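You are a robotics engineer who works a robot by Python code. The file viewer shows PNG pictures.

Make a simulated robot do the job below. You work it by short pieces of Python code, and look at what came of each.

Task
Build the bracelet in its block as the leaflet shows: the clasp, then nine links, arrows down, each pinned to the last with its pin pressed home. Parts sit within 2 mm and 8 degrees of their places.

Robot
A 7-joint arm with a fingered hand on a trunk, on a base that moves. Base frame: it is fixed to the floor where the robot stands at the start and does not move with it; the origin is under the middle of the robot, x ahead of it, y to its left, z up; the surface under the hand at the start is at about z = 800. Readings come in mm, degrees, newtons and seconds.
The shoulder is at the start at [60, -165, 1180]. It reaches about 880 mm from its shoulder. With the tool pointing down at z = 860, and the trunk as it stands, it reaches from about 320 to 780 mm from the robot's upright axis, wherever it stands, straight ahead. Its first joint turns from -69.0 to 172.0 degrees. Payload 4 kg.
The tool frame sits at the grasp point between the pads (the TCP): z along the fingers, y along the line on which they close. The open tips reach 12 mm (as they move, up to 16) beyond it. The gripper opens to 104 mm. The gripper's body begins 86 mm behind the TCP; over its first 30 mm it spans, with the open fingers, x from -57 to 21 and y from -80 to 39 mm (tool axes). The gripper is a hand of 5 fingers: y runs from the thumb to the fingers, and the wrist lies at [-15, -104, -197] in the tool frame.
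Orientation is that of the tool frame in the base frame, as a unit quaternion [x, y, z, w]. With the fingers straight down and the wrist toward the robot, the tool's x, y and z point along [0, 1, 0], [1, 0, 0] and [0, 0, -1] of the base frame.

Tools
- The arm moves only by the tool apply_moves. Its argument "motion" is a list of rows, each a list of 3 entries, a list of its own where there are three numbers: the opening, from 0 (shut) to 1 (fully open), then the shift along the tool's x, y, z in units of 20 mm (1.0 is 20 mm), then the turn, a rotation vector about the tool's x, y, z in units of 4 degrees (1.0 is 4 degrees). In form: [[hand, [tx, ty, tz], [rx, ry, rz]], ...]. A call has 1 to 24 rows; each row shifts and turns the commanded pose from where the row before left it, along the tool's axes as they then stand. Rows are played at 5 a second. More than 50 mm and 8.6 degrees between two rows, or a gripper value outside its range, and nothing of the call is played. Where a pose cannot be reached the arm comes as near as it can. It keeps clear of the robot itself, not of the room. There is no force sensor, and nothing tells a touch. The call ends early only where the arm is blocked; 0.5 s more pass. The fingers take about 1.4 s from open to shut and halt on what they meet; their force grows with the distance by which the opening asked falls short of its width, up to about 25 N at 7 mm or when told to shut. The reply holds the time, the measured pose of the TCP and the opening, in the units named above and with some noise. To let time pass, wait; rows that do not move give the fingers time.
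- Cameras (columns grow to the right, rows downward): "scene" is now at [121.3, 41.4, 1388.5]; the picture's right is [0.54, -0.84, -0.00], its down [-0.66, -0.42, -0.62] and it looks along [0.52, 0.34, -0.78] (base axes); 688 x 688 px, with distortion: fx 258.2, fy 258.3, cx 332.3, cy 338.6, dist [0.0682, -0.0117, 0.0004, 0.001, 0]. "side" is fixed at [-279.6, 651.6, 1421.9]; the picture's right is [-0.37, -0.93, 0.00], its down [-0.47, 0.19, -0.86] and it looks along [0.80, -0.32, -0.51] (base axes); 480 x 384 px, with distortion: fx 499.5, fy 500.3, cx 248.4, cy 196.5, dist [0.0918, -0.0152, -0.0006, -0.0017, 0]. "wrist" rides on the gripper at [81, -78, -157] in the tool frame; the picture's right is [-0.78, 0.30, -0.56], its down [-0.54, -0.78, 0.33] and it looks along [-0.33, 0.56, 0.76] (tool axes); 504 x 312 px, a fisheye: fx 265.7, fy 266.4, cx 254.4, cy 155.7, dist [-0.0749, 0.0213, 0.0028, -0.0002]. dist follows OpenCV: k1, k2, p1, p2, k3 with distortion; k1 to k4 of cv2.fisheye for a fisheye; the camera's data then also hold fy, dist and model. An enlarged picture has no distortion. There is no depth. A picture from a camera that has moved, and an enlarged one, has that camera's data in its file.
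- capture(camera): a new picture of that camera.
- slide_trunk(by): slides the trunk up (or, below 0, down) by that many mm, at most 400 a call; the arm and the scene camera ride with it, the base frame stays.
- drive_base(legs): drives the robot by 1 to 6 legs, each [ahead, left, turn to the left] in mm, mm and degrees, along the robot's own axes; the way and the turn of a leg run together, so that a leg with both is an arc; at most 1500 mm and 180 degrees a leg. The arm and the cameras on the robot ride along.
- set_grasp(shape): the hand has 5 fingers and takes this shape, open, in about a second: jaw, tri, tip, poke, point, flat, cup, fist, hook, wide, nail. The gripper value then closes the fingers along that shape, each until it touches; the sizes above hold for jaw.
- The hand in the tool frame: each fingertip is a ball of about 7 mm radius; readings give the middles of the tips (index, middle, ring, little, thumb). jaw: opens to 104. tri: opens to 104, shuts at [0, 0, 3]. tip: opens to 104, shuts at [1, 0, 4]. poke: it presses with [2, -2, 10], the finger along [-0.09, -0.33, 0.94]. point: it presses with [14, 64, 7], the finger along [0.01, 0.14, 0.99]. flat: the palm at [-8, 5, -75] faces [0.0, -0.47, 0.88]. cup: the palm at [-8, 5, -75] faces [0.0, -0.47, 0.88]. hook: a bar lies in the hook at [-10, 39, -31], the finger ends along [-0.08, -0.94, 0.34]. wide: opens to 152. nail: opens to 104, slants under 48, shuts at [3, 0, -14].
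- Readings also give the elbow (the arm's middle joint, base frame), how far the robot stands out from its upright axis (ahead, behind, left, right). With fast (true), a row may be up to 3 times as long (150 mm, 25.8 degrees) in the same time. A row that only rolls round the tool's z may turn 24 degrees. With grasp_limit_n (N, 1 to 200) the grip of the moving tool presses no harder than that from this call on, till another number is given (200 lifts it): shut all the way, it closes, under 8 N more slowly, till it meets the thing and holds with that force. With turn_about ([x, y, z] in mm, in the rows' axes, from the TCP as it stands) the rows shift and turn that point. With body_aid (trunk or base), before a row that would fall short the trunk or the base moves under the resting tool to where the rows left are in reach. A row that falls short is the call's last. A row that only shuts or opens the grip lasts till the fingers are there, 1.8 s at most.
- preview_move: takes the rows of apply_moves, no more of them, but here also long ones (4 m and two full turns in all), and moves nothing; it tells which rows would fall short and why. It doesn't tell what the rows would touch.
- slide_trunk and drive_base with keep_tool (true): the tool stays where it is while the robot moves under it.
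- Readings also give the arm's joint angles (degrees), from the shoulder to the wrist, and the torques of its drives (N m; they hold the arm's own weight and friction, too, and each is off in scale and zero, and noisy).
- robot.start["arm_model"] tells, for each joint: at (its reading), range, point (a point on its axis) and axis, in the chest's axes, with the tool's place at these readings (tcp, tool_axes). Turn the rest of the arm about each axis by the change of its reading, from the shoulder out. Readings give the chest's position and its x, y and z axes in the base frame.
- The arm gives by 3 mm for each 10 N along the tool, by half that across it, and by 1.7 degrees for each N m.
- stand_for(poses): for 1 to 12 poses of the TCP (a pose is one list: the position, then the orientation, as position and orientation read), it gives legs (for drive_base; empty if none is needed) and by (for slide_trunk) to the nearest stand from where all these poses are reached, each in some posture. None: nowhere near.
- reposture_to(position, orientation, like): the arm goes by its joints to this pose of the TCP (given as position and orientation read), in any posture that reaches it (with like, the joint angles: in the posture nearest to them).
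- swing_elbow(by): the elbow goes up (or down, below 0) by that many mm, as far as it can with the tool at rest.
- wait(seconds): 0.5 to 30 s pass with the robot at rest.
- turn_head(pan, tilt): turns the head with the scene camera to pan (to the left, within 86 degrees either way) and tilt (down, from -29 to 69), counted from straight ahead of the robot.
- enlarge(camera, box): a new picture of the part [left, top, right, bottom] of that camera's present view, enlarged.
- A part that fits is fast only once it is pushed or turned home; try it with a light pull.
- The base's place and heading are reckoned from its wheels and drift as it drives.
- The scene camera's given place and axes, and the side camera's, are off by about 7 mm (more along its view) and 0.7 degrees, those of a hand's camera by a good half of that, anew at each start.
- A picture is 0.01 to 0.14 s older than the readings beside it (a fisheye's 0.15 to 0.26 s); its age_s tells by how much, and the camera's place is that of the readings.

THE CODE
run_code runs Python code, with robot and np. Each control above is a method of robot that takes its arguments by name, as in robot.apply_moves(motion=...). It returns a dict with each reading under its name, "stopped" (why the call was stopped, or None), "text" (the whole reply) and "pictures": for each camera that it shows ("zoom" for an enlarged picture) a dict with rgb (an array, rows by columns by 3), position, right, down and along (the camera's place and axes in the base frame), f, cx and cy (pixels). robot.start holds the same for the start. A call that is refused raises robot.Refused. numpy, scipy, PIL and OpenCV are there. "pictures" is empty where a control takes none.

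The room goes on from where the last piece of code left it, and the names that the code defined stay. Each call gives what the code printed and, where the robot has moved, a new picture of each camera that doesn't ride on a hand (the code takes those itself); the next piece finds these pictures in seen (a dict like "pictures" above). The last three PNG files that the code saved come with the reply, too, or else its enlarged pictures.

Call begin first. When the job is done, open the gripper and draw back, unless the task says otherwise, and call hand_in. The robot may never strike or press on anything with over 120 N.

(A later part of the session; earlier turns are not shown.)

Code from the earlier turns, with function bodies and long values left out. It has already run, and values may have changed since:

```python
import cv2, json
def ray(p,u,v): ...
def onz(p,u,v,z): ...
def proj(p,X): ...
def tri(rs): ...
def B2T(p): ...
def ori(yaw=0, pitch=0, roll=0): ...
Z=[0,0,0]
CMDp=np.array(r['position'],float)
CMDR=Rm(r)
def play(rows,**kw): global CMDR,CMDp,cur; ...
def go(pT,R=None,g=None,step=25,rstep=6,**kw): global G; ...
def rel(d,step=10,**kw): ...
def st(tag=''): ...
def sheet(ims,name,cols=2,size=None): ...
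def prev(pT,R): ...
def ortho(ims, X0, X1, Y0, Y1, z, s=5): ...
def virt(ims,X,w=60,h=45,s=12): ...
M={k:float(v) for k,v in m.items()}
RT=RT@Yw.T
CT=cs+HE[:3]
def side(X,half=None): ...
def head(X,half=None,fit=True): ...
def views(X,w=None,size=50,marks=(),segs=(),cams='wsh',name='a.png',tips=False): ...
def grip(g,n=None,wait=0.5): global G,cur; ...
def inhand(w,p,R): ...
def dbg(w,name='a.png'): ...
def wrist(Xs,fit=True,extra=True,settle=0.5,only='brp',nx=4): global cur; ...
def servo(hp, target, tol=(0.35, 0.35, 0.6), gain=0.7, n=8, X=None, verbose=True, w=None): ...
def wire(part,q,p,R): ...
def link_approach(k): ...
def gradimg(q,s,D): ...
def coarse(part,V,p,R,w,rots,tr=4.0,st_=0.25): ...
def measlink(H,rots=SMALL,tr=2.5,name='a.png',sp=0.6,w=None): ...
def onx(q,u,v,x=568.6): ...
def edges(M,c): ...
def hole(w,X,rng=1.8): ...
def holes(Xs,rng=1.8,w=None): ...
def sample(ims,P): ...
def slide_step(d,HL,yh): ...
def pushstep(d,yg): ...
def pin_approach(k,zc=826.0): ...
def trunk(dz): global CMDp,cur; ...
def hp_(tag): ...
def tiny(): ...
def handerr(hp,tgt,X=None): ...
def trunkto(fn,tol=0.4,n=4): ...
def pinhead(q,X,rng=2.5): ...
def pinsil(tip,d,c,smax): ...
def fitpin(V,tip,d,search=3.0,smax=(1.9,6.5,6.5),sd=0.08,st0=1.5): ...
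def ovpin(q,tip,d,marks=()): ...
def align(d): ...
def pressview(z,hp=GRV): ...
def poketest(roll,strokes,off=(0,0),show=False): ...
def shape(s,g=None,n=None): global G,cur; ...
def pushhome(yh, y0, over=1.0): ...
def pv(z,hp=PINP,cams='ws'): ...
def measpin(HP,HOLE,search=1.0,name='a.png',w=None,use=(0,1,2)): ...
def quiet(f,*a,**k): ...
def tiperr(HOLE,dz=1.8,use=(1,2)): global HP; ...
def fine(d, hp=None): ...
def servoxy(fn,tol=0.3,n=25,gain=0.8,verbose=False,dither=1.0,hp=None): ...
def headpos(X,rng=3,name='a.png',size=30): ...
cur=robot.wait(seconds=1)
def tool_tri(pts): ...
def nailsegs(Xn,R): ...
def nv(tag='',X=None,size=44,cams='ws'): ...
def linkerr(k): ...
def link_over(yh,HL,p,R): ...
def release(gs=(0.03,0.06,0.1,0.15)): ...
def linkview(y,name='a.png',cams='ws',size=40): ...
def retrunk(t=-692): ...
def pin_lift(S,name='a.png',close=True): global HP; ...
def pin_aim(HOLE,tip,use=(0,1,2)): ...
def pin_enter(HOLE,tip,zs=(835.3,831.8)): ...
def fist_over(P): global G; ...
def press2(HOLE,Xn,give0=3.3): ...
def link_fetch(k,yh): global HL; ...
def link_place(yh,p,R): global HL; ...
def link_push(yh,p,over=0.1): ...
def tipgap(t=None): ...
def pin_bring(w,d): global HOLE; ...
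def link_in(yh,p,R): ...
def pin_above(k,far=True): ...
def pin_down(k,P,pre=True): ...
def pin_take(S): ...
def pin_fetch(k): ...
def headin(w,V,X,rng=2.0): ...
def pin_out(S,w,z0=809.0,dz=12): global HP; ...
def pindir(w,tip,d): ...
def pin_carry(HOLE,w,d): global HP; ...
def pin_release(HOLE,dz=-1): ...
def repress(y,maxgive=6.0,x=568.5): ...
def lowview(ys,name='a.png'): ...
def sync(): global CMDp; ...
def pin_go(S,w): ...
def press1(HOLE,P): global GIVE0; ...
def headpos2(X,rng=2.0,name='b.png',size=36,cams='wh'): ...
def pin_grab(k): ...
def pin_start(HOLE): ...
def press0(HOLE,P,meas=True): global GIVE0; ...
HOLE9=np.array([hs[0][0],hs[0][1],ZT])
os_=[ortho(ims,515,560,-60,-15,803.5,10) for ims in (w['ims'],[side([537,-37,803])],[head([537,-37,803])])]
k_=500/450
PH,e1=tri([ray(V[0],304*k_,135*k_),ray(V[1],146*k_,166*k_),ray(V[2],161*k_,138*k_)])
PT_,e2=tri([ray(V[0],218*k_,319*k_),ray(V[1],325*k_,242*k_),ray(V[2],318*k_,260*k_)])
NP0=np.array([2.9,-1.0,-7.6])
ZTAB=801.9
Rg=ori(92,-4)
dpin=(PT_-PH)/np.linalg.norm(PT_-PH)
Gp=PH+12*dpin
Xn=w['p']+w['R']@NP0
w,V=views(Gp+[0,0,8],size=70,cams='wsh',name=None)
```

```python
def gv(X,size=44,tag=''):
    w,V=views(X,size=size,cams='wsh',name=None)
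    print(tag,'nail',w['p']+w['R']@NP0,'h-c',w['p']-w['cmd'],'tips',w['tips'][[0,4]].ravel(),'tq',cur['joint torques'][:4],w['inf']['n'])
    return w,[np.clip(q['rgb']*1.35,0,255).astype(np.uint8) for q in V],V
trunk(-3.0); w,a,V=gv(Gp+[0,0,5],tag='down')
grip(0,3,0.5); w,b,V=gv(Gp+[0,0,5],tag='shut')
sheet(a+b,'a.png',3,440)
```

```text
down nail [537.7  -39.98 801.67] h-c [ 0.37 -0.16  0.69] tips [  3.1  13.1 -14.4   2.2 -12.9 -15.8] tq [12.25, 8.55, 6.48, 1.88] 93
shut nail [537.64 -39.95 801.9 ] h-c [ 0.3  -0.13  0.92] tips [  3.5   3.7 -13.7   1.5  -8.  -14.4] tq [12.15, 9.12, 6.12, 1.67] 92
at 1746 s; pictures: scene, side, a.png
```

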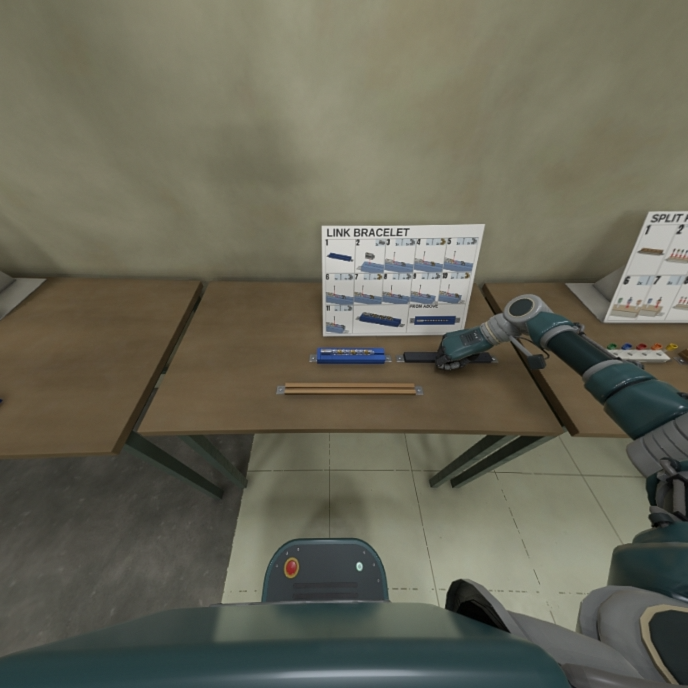

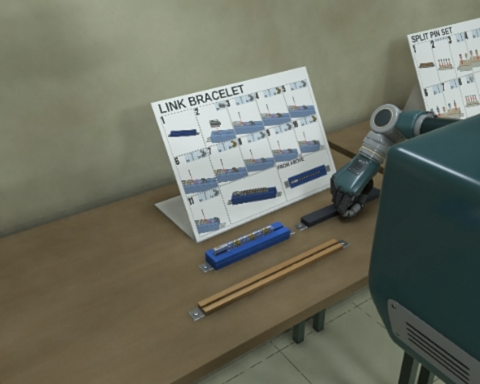

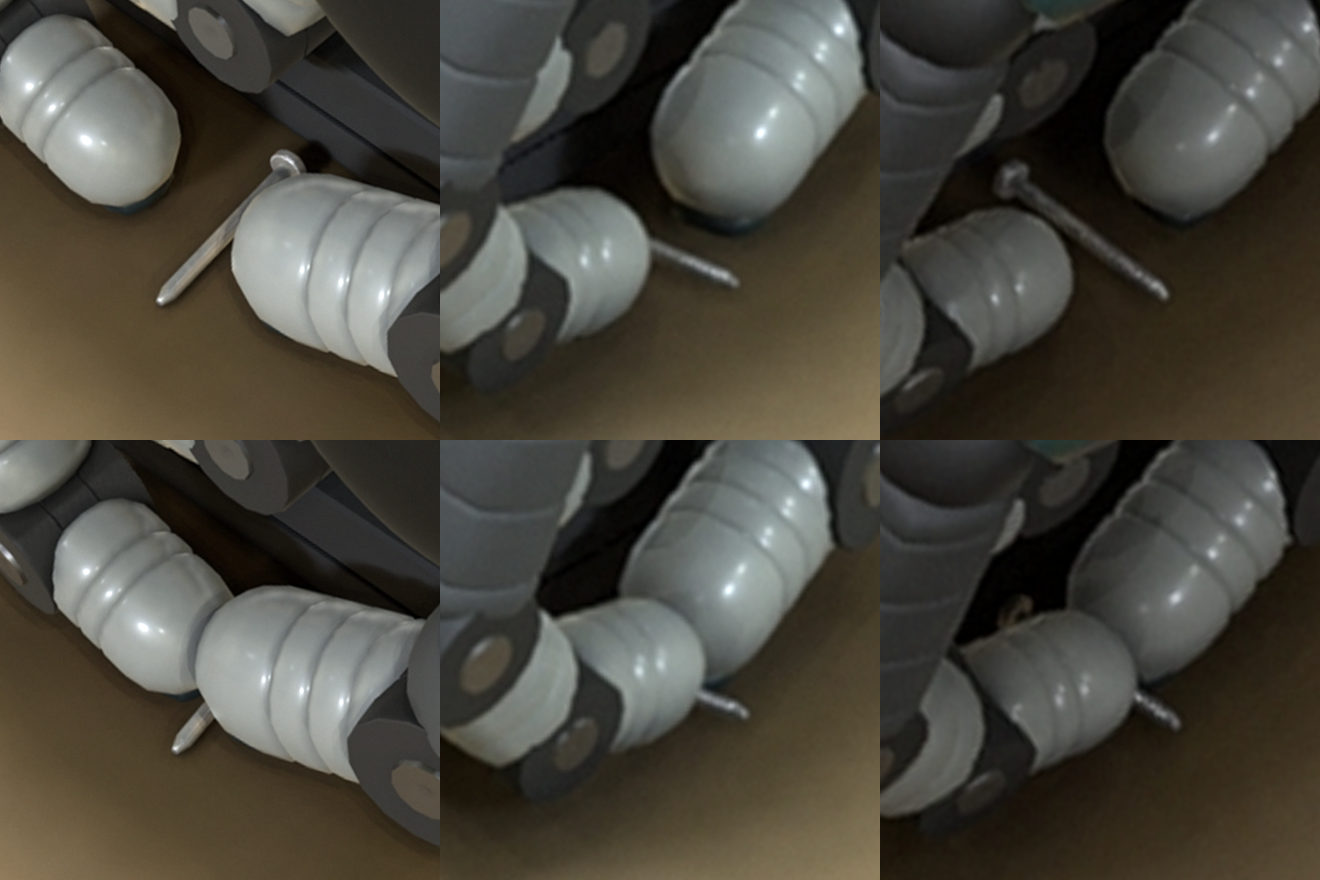

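```python
trunk(5); w,a,V=gv(Gp+[0,0,5],tag='up5')
robot.wait(seconds=2); w,b,V=gv(Gp+[0,0,5],tag='up5')
sheet(a+b,'a.png',3,440)
```

```text
up5 nail [537.56 -40.24 806.78] h-c [ 0.21 -0.44  0.78] tips [  3.5   3.7 -13.7   1.5  -8.  -14.4] tq [12.49, 8.7, 6.55, 2.05] 265
up5 nail [537.57 -40.12 806.75] h-c [ 0.21 -0.31  0.76] tips [  3.5   3.7 -13.7   1.5  -8.  -14.4] tq [12.53, 9.03, 6.51, 1.9] 264
at 1749 s; pictures: scene, side, a.png
```

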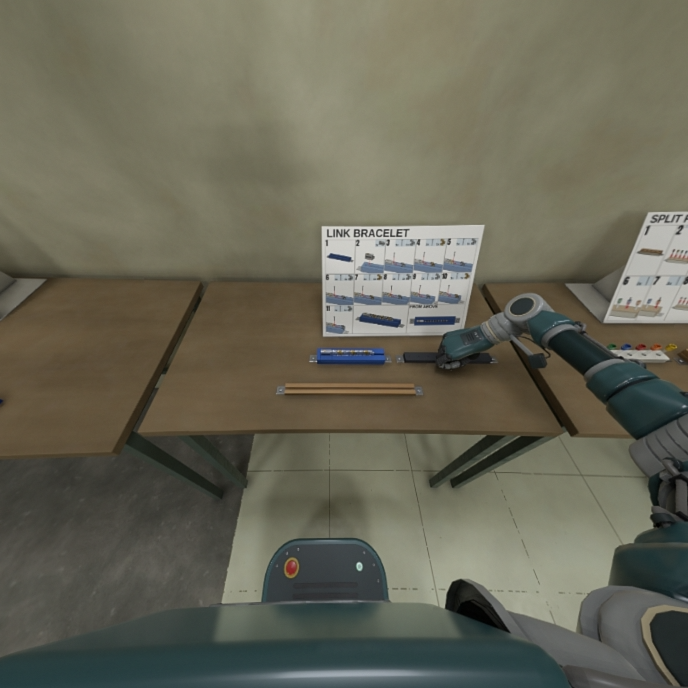

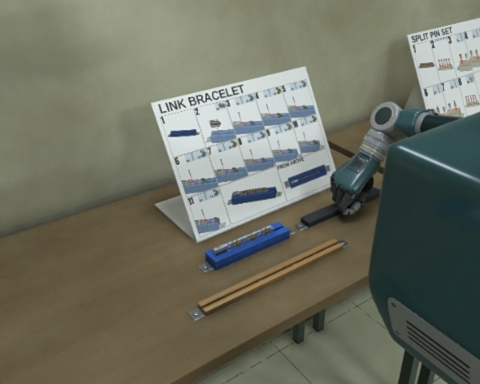

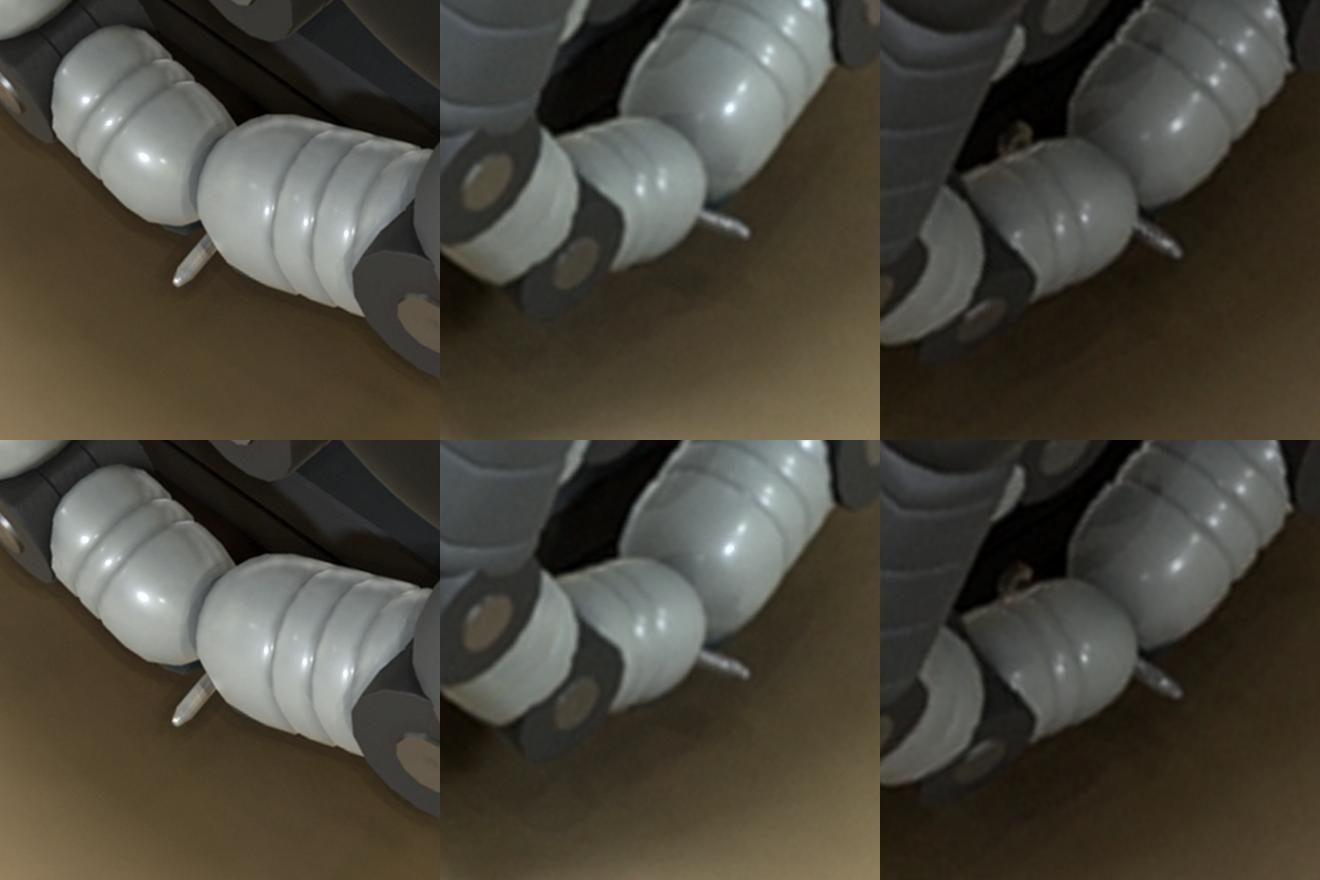

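```python
Rg2=ori(40,-4); G2=np.array([490,16,ZTAB])
rel([-14,0,6],step=4); rel([0,0,14],step=5)
go(G2+[0,0,24]-RT.T@Rg2@NP0,Rg2,step=6,rstep=4)
w=wrist([G2]); Xn=w['p']+w['R']@NP0; rel([0,0,ZTAB+9-Xn[2]],step=4)
w,a,V=gv(G2+[0,0,6],tag='over'); Xn=w['p']+w['R']@NP0
trunk(ZTAB+0.6-Xn[2]); w=wrist([G2]); print(w['p']+w['R']@NP0)
play([[0.04,Z,Z],[0.07,Z,Z],[0.1,Z,Z]]); grip(0.1); rel([0,0,22],step=5)
w,b,V=gv(G2+[0,0,1],tag='released')
sheet(a+b,'a.png',3,440)
```

```text
over nail [488.76  15.72 811.22] h-c [-1.23 -0.2   0.96] tips [  3.5   3.7 -13.7   1.5  -8.  -14.4] tq [8.6, 11.22, 7.21, 2.03] 190
[488.86  15.39 802.45]
released nail [488.64  15.38 825.86] h-c [-1.35 -0.53  2.32] tips [  3.7  12.2 -12.2   1.9 -13.7 -14.6] tq [8.16, 10.51, 7.24, 1.88] 195
at 1762 s; pictures: scene, side, a.png
```

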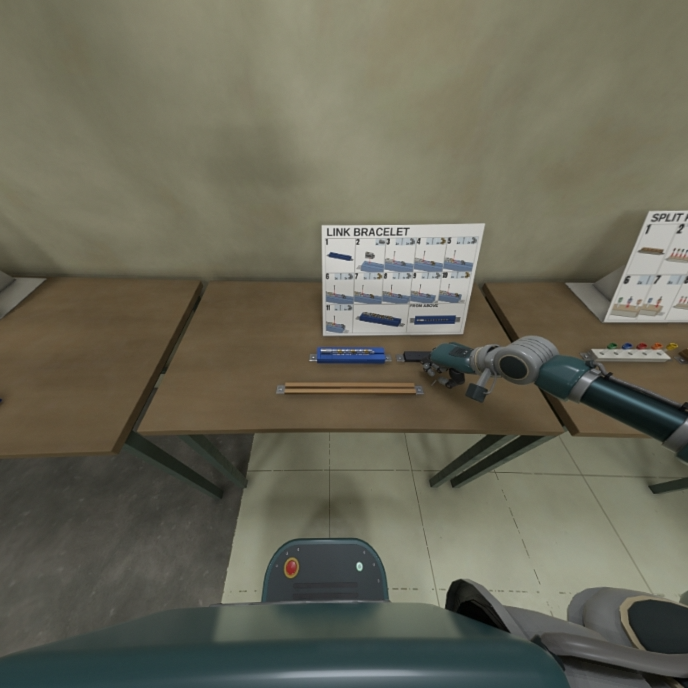

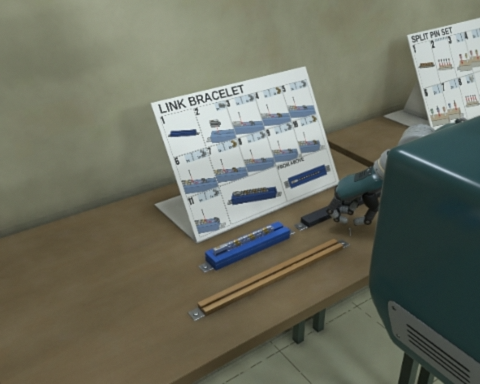

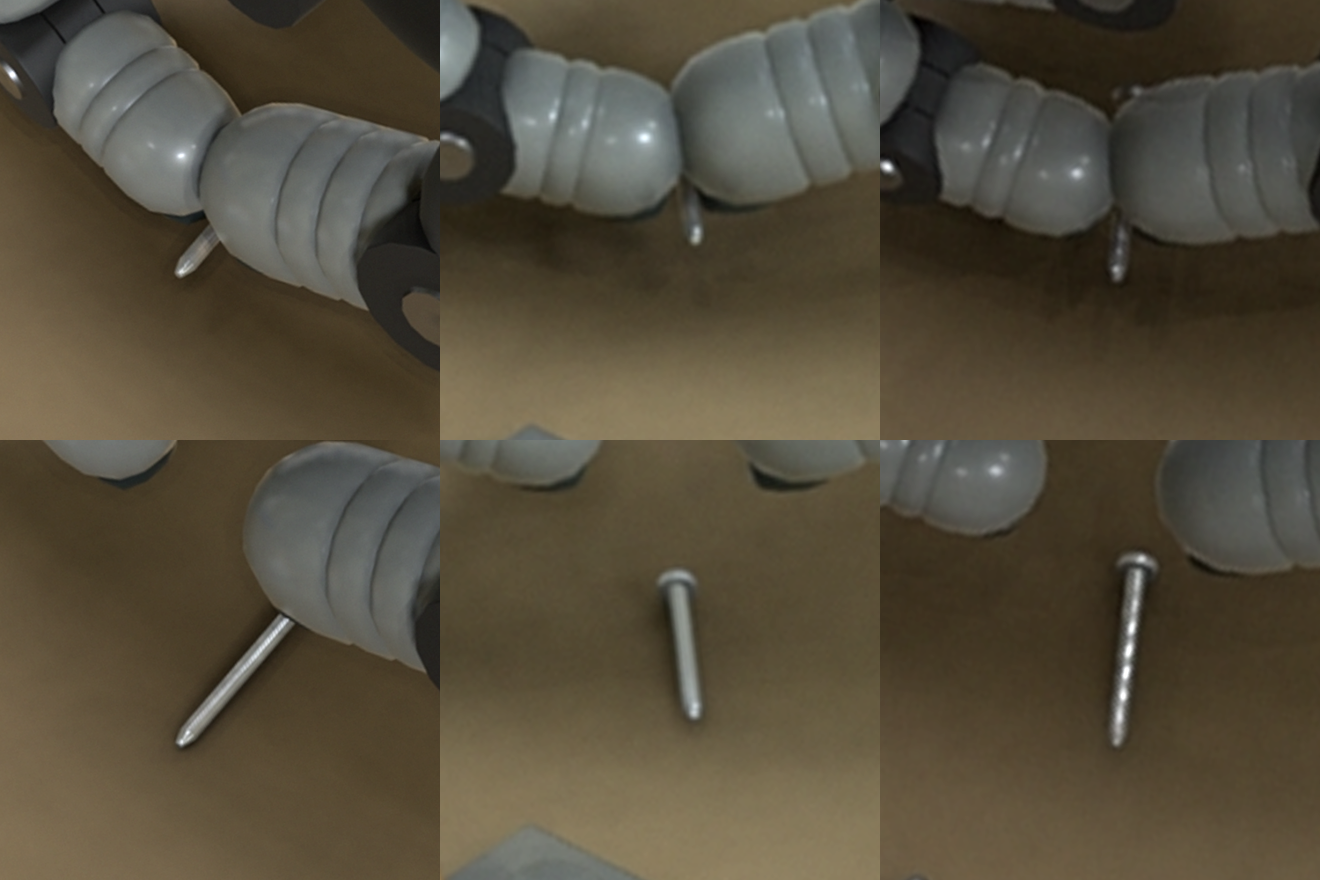

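```python
k_=500/440
PT_,e2=tri([ray(V[0],180*k_,306*k_),ray(V[1],255*k_,278*k_),ray(V[2],237*k_,306*k_)])
h1=onz(V[1],237*k_,145*k_,803.9); h2=onz(V[2],258*k_,126*k_,803.9); PH=(h1+h2)/2
dpin=(PT_-PH)/np.linalg.norm(PT_-PH); ypin=np.degrees(np.arctan2(dpin[1],dpin[0]))-90
print(PT_,e2,h1,h2,np.linalg.norm(PT_-PH),ypin)
AL=25; Rg3=ori(ypin,AL); NC=np.array([2.9-4.0,-1.2,-7.6])   # low corner of the nails
dh=np.array([dpin[0],dpin[1],0]); dh/=np.linalg.norm(dh); G3=PH+3.0*dh; G3[2]=ZTAB
print(prev(G3-RT.T@Rg3@NC,Rg3))
Ri=ori(60,AL-90); pi_=HOLE9+[0,0,12.5]-RT.T@Ri@NC; print(pi_,'cam',pi_+RT.T@Ri@[81,-78,-157]); print(prev(pi_,Ri))
rel([0,0,14],step=7); go(G3+[0,0,38]-RT.T@Rg3@NC,Rg3,step=6,rstep=3); go(G3+[0,0,14]-RT.T@Rg3@NC,step=5)
w,V=views(G3+[15,-15,15],size=110,cams='wsh',name=None); print(w['p']+w['R']@NC,G3,w['inf']['n']); sheet([np.clip(q['rgb']*1.4,0,255).astype(np.uint8) for q in V],'a.png',3,480); st()
```

```text
[480.71  21.21 802.67] [0.15579883518449866, 0.13263200241619405, 0.025711810130455988] [496.57   5.85 803.9 ] [496.3    6.11 803.9 ] 21.923273171588924 45.90484162829378
every row is in reach
fingertips at the last pose, as now bent (base frame): [[481.0, 143.0, 810.0], [496.0, 115.0, 836.0], [510.0, 103.0, 837.0], [520.0, 96.0, 837.0], [471.0, 119.0, 811.0]]
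[574.48 175.71 845.64] cam [382.61 196.42 838.58]
every row is in reach
fingertips at the last pose, as now bent (base frame): [[502.0, 327.0, 850.0], [472.0, 318.0, 877.0], [471.0, 315.0, 894.0], [470.0, 314.0, 907.0], [494.0, 303.0, 853.0]]
[492.25   9.08 816.77] [494.28   8.07 801.9 ] 248
 T [489.87  12.78 809.9 ] err [-2.22  0.92  0.42] [ 0.3  -0.33  0.21] w 9.3 tips [3.7, 12.2, -12.2] [1.9, -13.7, -14.6] elb [ 181. -174. 1078.]
at 1767 s; pictures: scene, side, a.png
```

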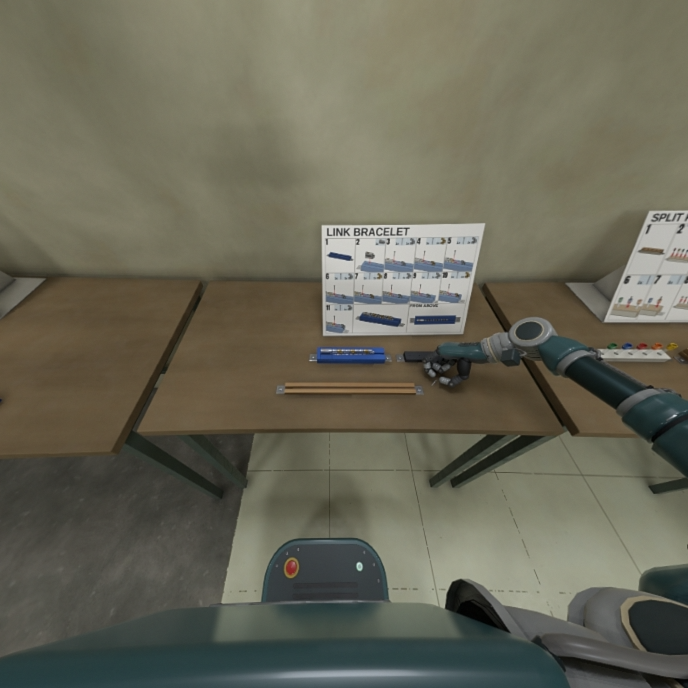

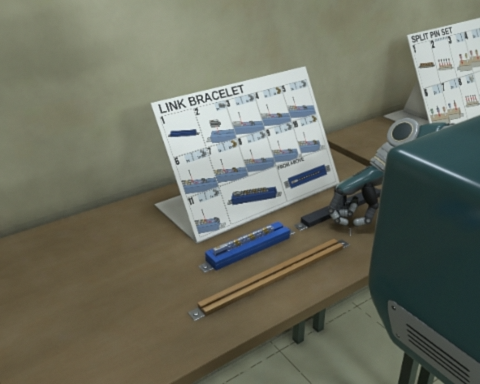

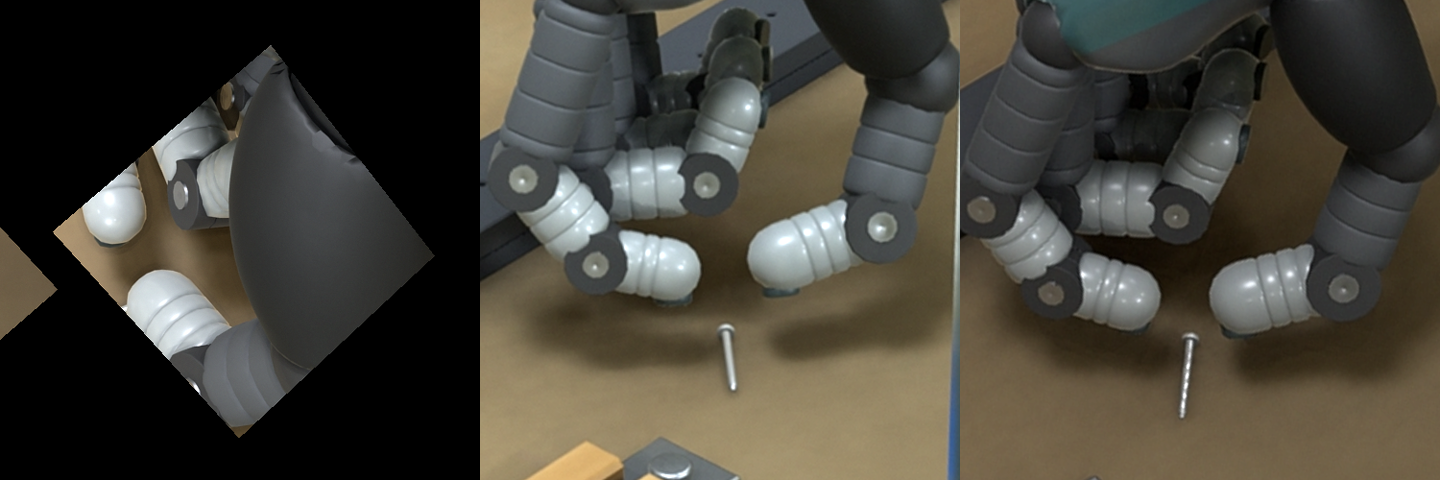

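```python
e,w=servoxy(handerr(NC,G3+[0,0,14],G3),0.45,10,hp=NC); Xn=w['p']+w['R']@NC; g0=(w['p']-w['cmd']); t0=w['tips'].copy()
for z in (9,6,3):
    trunk(ZTAB+z-Xn[2]); w=wrist([G3]); Xn=w['p']+w['R']@NC
    print(z,Xn,(w['p']-w['cmd'])-g0,np.abs(w['tips']-t0).max(1),cur['joint torques'],w['inf']['n'])
    if (w['p']-w['cmd'])[2]-g0[2]>1.5: break
w,V=views(G3+[0,0,5],w=w,size=44,cams='wsh',name=None); w,V2=views(G3+[40,-15,15],w=w,size=100,cams='sh',name=None)
sheet([np.clip(q['rgb']*1.4,0,255).astype(np.uint8) for q in V+V2+V2[:1]],'a.png',3,440)
```

```text
servoxy 11 [-0.16, -0.37]
9 [494.29   8.94 810.38] [-0.15  0.51 -0.52] [0. 0. 0. 0. 0.] [10.4, 10.13, 7.13, 1.83, 0.74, 0.03, -0.04] 251
6 [494.32   8.4  808.46] [-0.12 -0.04  0.04] [0. 0. 0. 0. 0.] [10.18, 10.3, 7.1, 1.84, 0.73, 0.06, -0.02] 256
3 [494.22   8.35 805.08] [-0.22 -0.08  0.22] [0. 0. 0. 0. 0.] [10.16, 10.05, 7.18, 1.77, 0.73, 0.06, -0.03] 246
at 1781 s; pictures: scene, side, a.png
```

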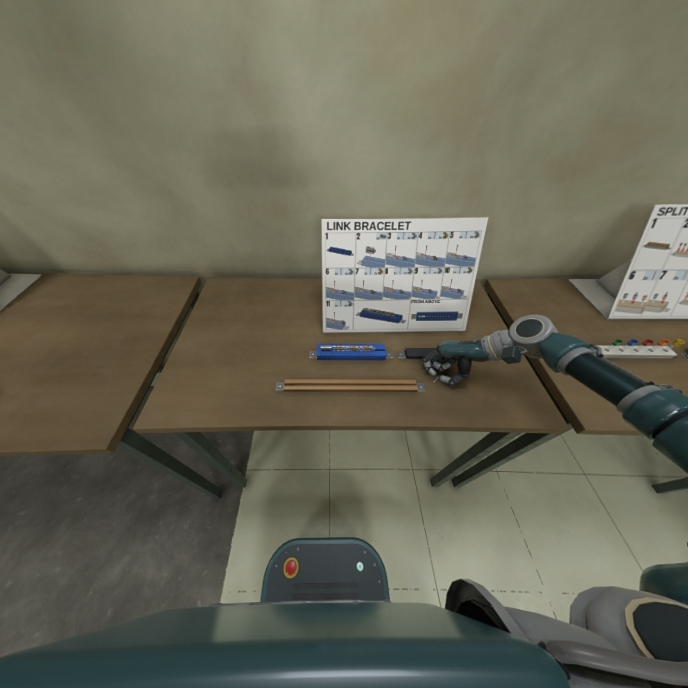

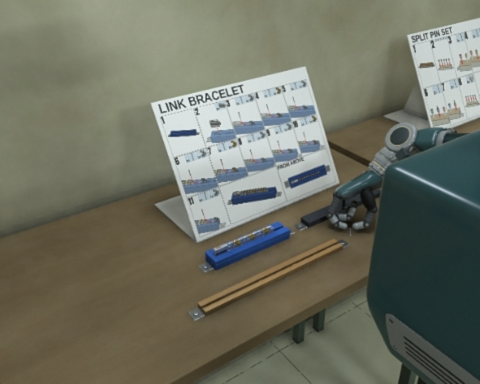

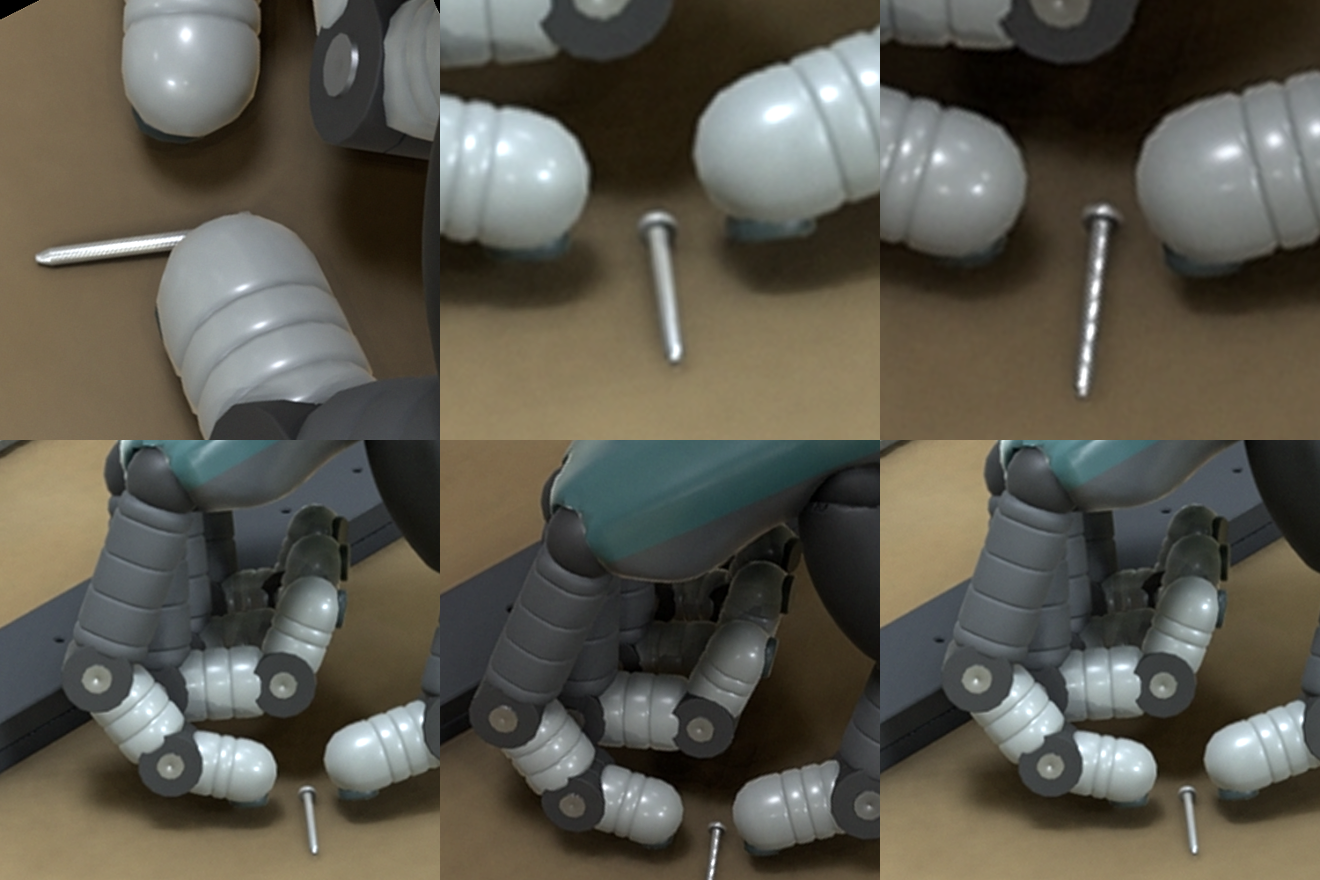

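```python
trunk(ZTAB-0.6-Xn[2]); w=wrist([G3]); Xn=w['p']+w['R']@NC; print(Xn,(w['p']-w['cmd'])-g0,np.abs(w['tips']-t0).max(1),cur['joint torques'])
grip(0,3,0.5); w,a,V=gv(G3+[-3,3,5],tag='shut')
trunk(5); w,b,V=gv(G3+[-3,3,5],tag='up5')
sheet(a+b,'a.png',3,440)
```

```text
[494.32   8.34 801.24] [-0.12 -0.1   0.16] [0.  0.  0.  1.1 1.2] [10.74, 10.08, 7.18, 1.59, 0.59, 0.43, -0.08]
shut nail [492.59  11.24 802.75] h-c [-2.07  1.22  1.04] tips [  4.7   3.  -13.3   3.4  -9.2 -15.2] tq [10.39, 10.34, 6.86, 1.75] 249
up5 nail [492.4   11.3  806.98] h-c [-2.27  1.28  0.28] tips [  4.7   3.  -13.3   3.4  -9.2 -15.2] tq [10.46, 10.86, 7.15, 1.89] 247
at 1785 s; pictures: scene, side, a.png
```

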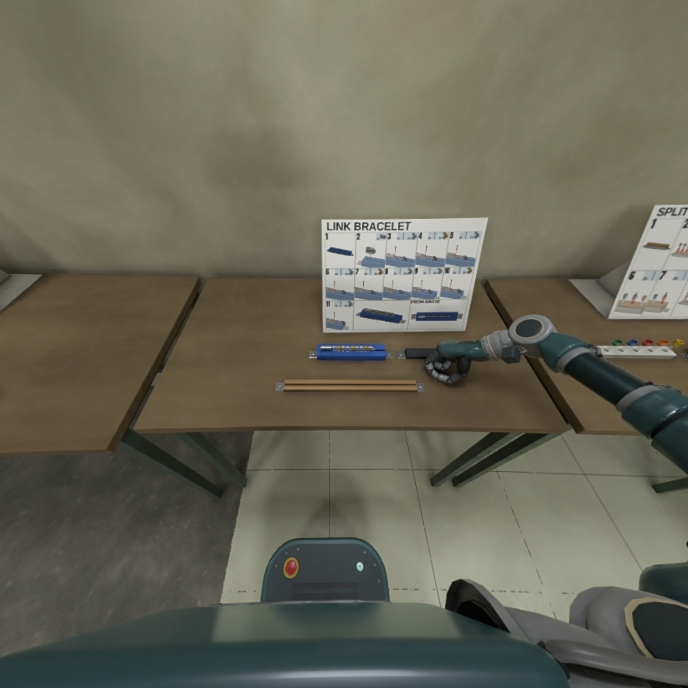

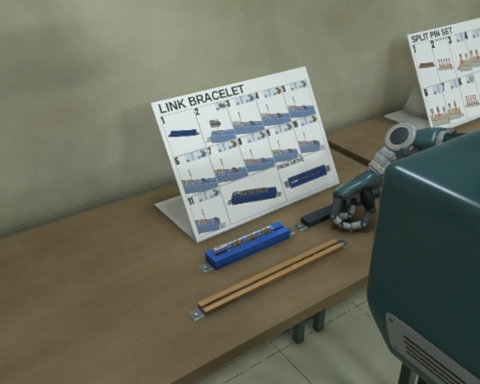

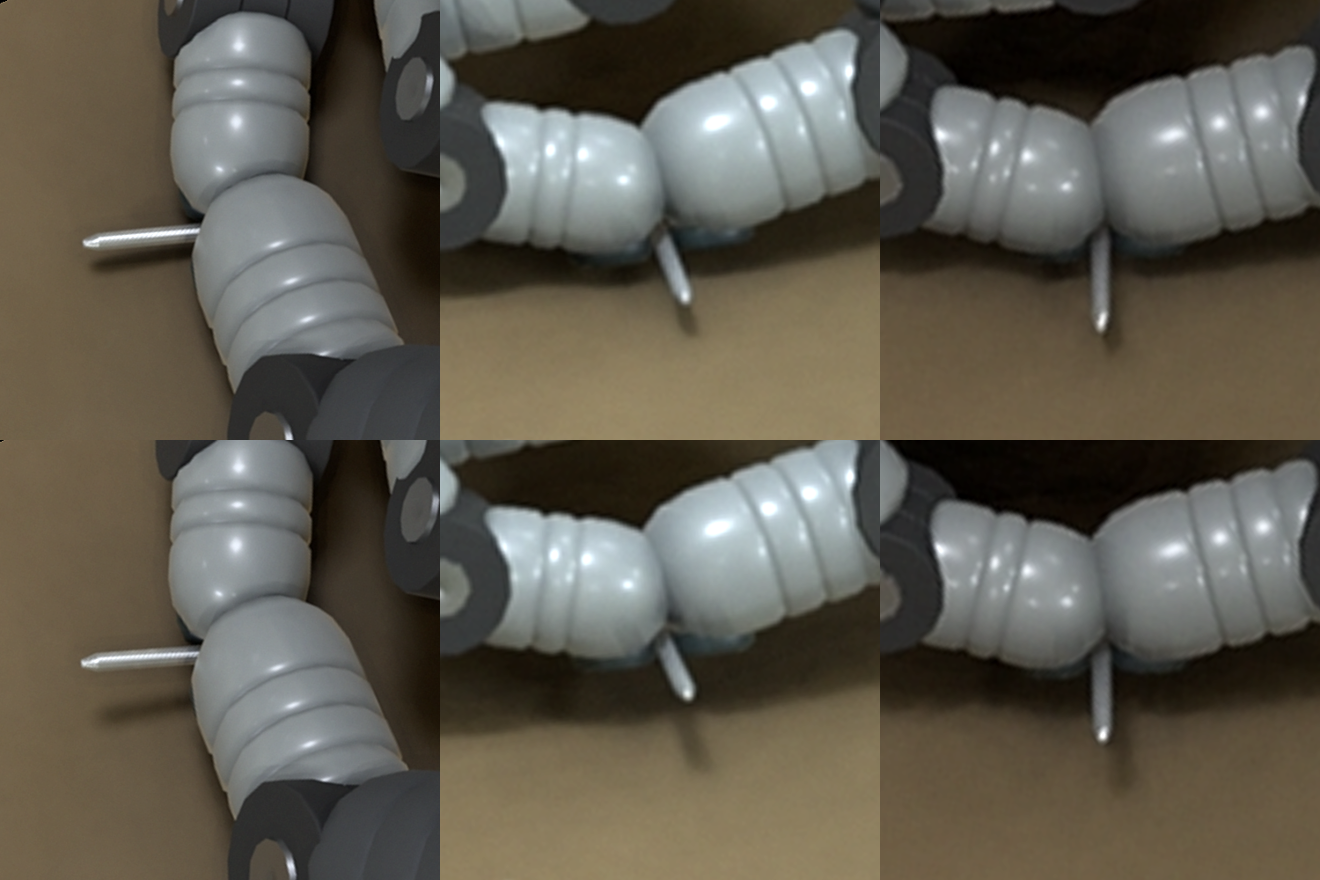

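```python
def linefit(V,tips_,others,k_):
    rs=[ray(q,t[0]*k_,t[1]*k_) for q,t in zip(V,tips_)]; T,e=tri(rs)
    N=[]
    for q,t,o in zip(V,tips_,others):
        a=ray(q,t[0]*k_,t[1]*k_)[1]; b=ray(q,o[0]*k_,o[1]*k_)[1]; n=np.cross(a,b); N.append(n/np.linalg.norm(n))
    d=np.linalg.svd(np.array(N))[2][-1]; q=V[0]
    if (proj(q,T+d)-proj(q,T))@(np.array(others[0])-np.array(tips_[0]))<0: d=-d
    return T,d,e,np.degrees(np.array(N)@d)
T,d,e,rs_=linefit(V,[(82,223),(249,259),(222,303)],[(195,215),(222,198),(222,215)],500/440)
HP=(w['R'].T@(T-w['p']),w['R'].T@d); print(T,d,e,rs_); print('in hand tip',HP[0],'dir to head',HP[1],'head',HP[0]+21.3*HP[1],'alpha',np.degrees(np.arctan2(-HP[1][2],-HP[1][0])))
```

```text
[480.44  19.44 811.29] [ 0.77 -0.62 -0.17] [0.105267477317807, 0.15622218579346722, 0.10787348550195962] [ 0.03  0.03 -0.05]
in hand tip [17.65 -3.35 -5.4 ] dir to head [-0.96  0.08 -0.27] head [ -2.82  -1.6  -11.04] alpha 15.430009068890634
at 1785 s; pictures: none, as the robot has not moved
```

```python
def pinin(size=40,name='a.png',cams='wsh',search=1.5,smax=(6.5,6.5,6.5),Xc=None):
    global HP
    c=B2T(CMDp)+RT.T@CMDR@HP[0]; w=wrist([c]); t0_=w['p']+w['R']@HP[0]; d0=w['R']@HP[1]
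    w,V=views(t0_+6*d0 if Xc is None else Xc,w=w,size=size,cams=cams,name=None); 
    im=[]
    for q in V:
        a=np.clip(q['raw']*1.4,0,255).astype(np.uint8)
        for s_ in np.arange(0,21.4,1.42): u=proj(q,t0_+s_*d0); cv2.circle(a,(int(u[0]),int(u[1])),2,(255,0,0),-1)
        im.append(a)
    print('pred tip',t0_,'dir',d0,w['tips'][[0,4]].ravel(),w['inf']['n'])
    if name: sheet(im,name,3,480)
    return w,V,im
robot.wait(seconds=6); w,V,im=pinin()
```

```text
pred tip [480.37  19.54 811.44] dir [ 0.77 -0.62 -0.17] [  4.7   3.  -13.3   3.4  -9.2 -15.2] 245
at 1792 s; pictures: scene, side, a.png
```

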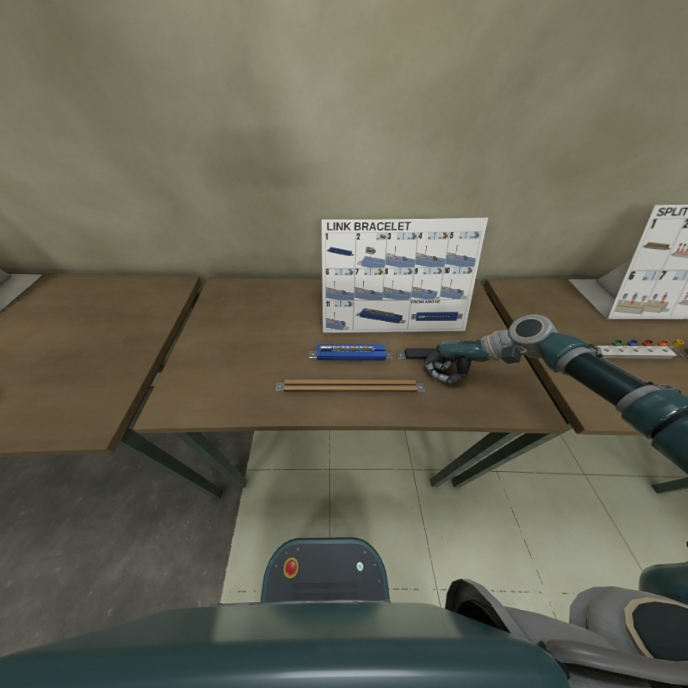

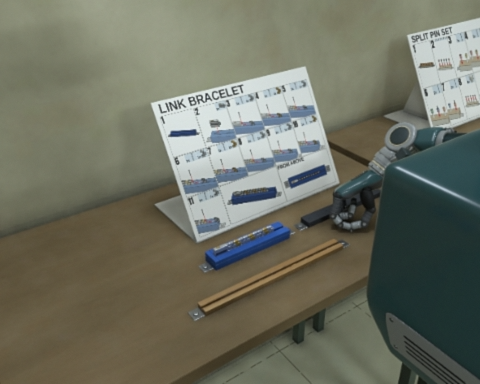

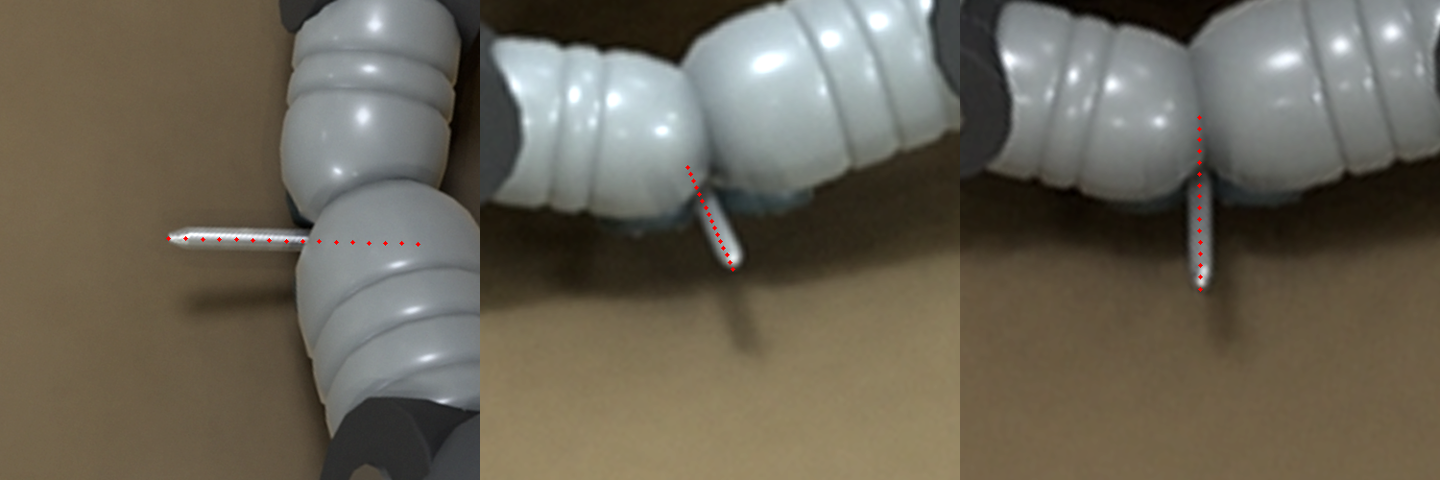

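```python
def tipgo(T,R,step=8,rstep=4): return go(np.array(T,float)-RT.T@R@HP[0],R,step=step,rstep=rstep)
rel([0,0,45],step=6); retrunk(); 
print(prev(np.array([535,150,875.])-RT.T@ori(60,-68)@HP[0],ori(60,-68))[:120])
tipgo([505,60,875],ori(50,0)); st(); tipgo([525,120,875],ori(58,-35)); st(); tipgo([535,150,875],ori(60,-68)); st(); print(cur['joint angles'])
w,V,im=pinin(name=None,size=44)
c=w['c']; print('cam',c,'pred cam',w['p']+w['R']@CT)
qs=[virt([side(c)],c,110,110,480/110),virt([head(c,fit=False)],c,110,110,480/110)]
for q in qs:
    q['rgb']=np.clip(q['rgb']*1.5,0,255).astype(np.uint8)
    for dz in (0,-10,-20,-30): u=proj(q,c+[0,0,dz]); cv2.circle(q['rgb'],(int(u[0]),int(u[1])),3,(255,0,0),-1)
sheet(im+[q['rgb'] for q in qs]+[qs[0]['rgb']],'a.png',3,480)
```

```text
every row is in reach
fingertips at the last pose, as now bent (base frame): [[478.0, 282.0, 890.0], [445.0, 284.0, 917.
 T [517.94  50.64 869.2 ] err [-2.73 -0.58 -0.4 ] [ 0.2  -0.1   0.36] w 0.0 tips [4.7, 3.0, -13.3] [3.4, -9.2, -15.2] elb [ 181. -182. 1112.]
 T [538.67 112.44 879.6 ] err [-2.99 -1.1  -1.1 ] [ 0.42 -0.14  0.3 ] w 0.0 tips [4.7, 3.0, -13.3] [3.4, -9.2, -15.2] elb [ 192. -165. 1083.]
 T [544.7  146.81 889.6 ] err [-2.03 -0.28  0.26] [ 0.15 -0.36  0.15] w 0.0 tips [4.7, 3.0, -13.3] [3.4, -9.2, -15.2] elb [ 185. -136. 1012.]
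[30.2, 53.9, -66.1, 124.1, -24.1, -55.3, 6.9]
pred tip [534.41 148.43 876.31] dir [0.13 0.01 0.99] [  4.7   3.  -13.3   3.4  -9.2 -15.2] 238
cam [356.23 164.91 874.15] pred cam [356.23 164.91 874.15]
at 1802 s; pictures: scene, side, a.png
```

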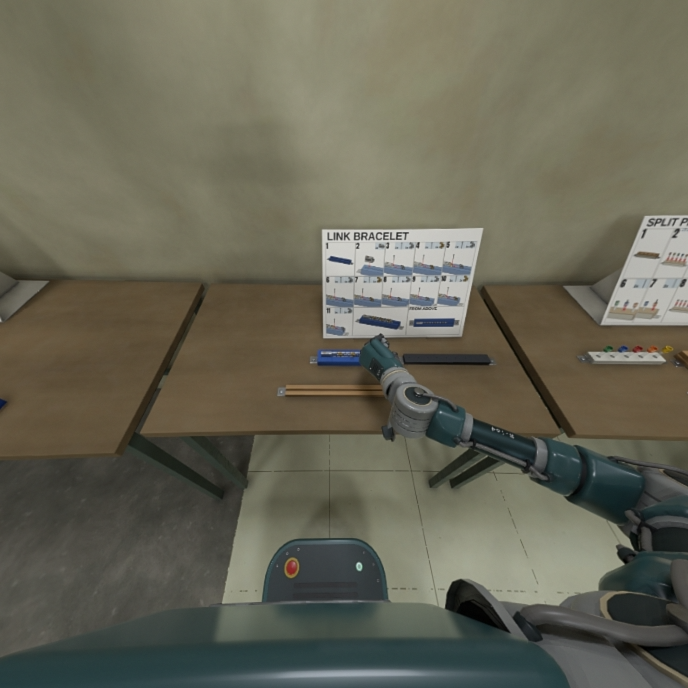

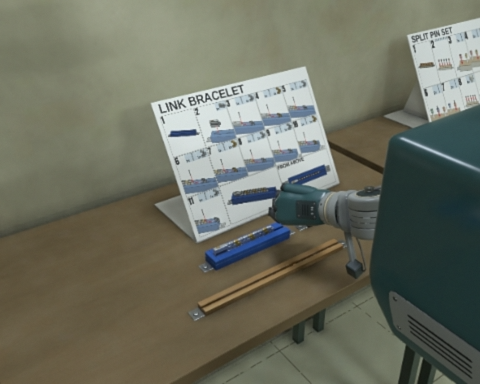

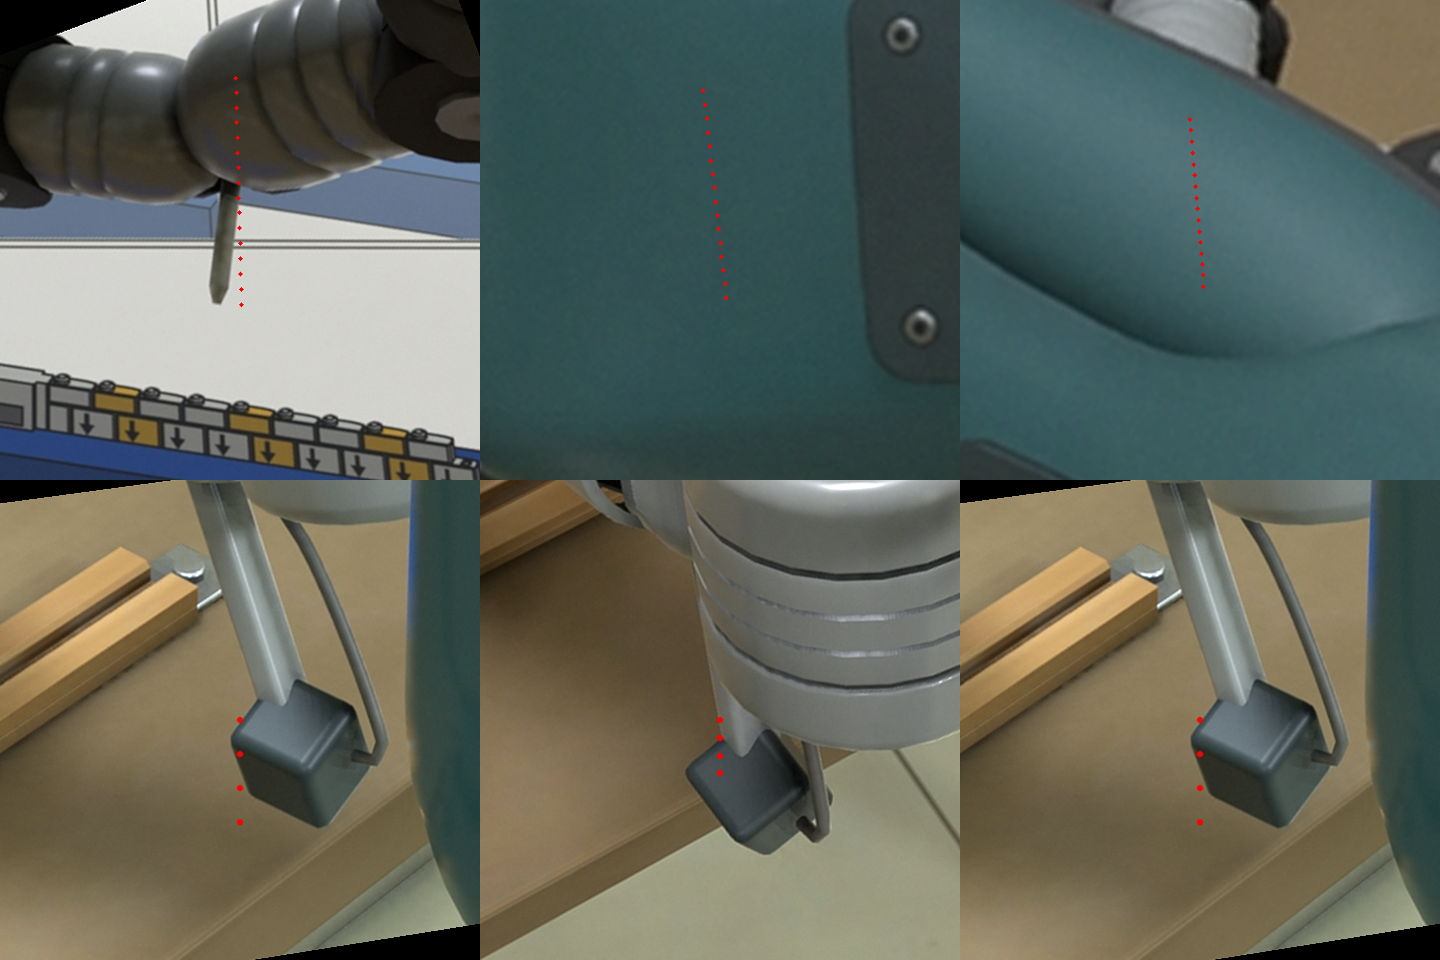

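```python
tipgo([520,110,875],ori(56,-35)); tipgo([495,50,865],ori(48,0)); Rg4=ori(45,10); tipgo([478,18,822],Rg4,step=6,rstep=3)
w,V,im=pinin(name=None,size=40); Xn=w['p']+w['R']@NC; print('corner',Xn)
sheet(im,'a.png',3,480)
```

```text
pred tip [476.07  17.97 821.25] dir [ 0.76 -0.64  0.09] [  3.8   3.1 -12.8   2.6  -7.5 -15.6] 255
corner [491.     6.27 820.07]
at 1810 s; pictures: scene, side, a.png
```

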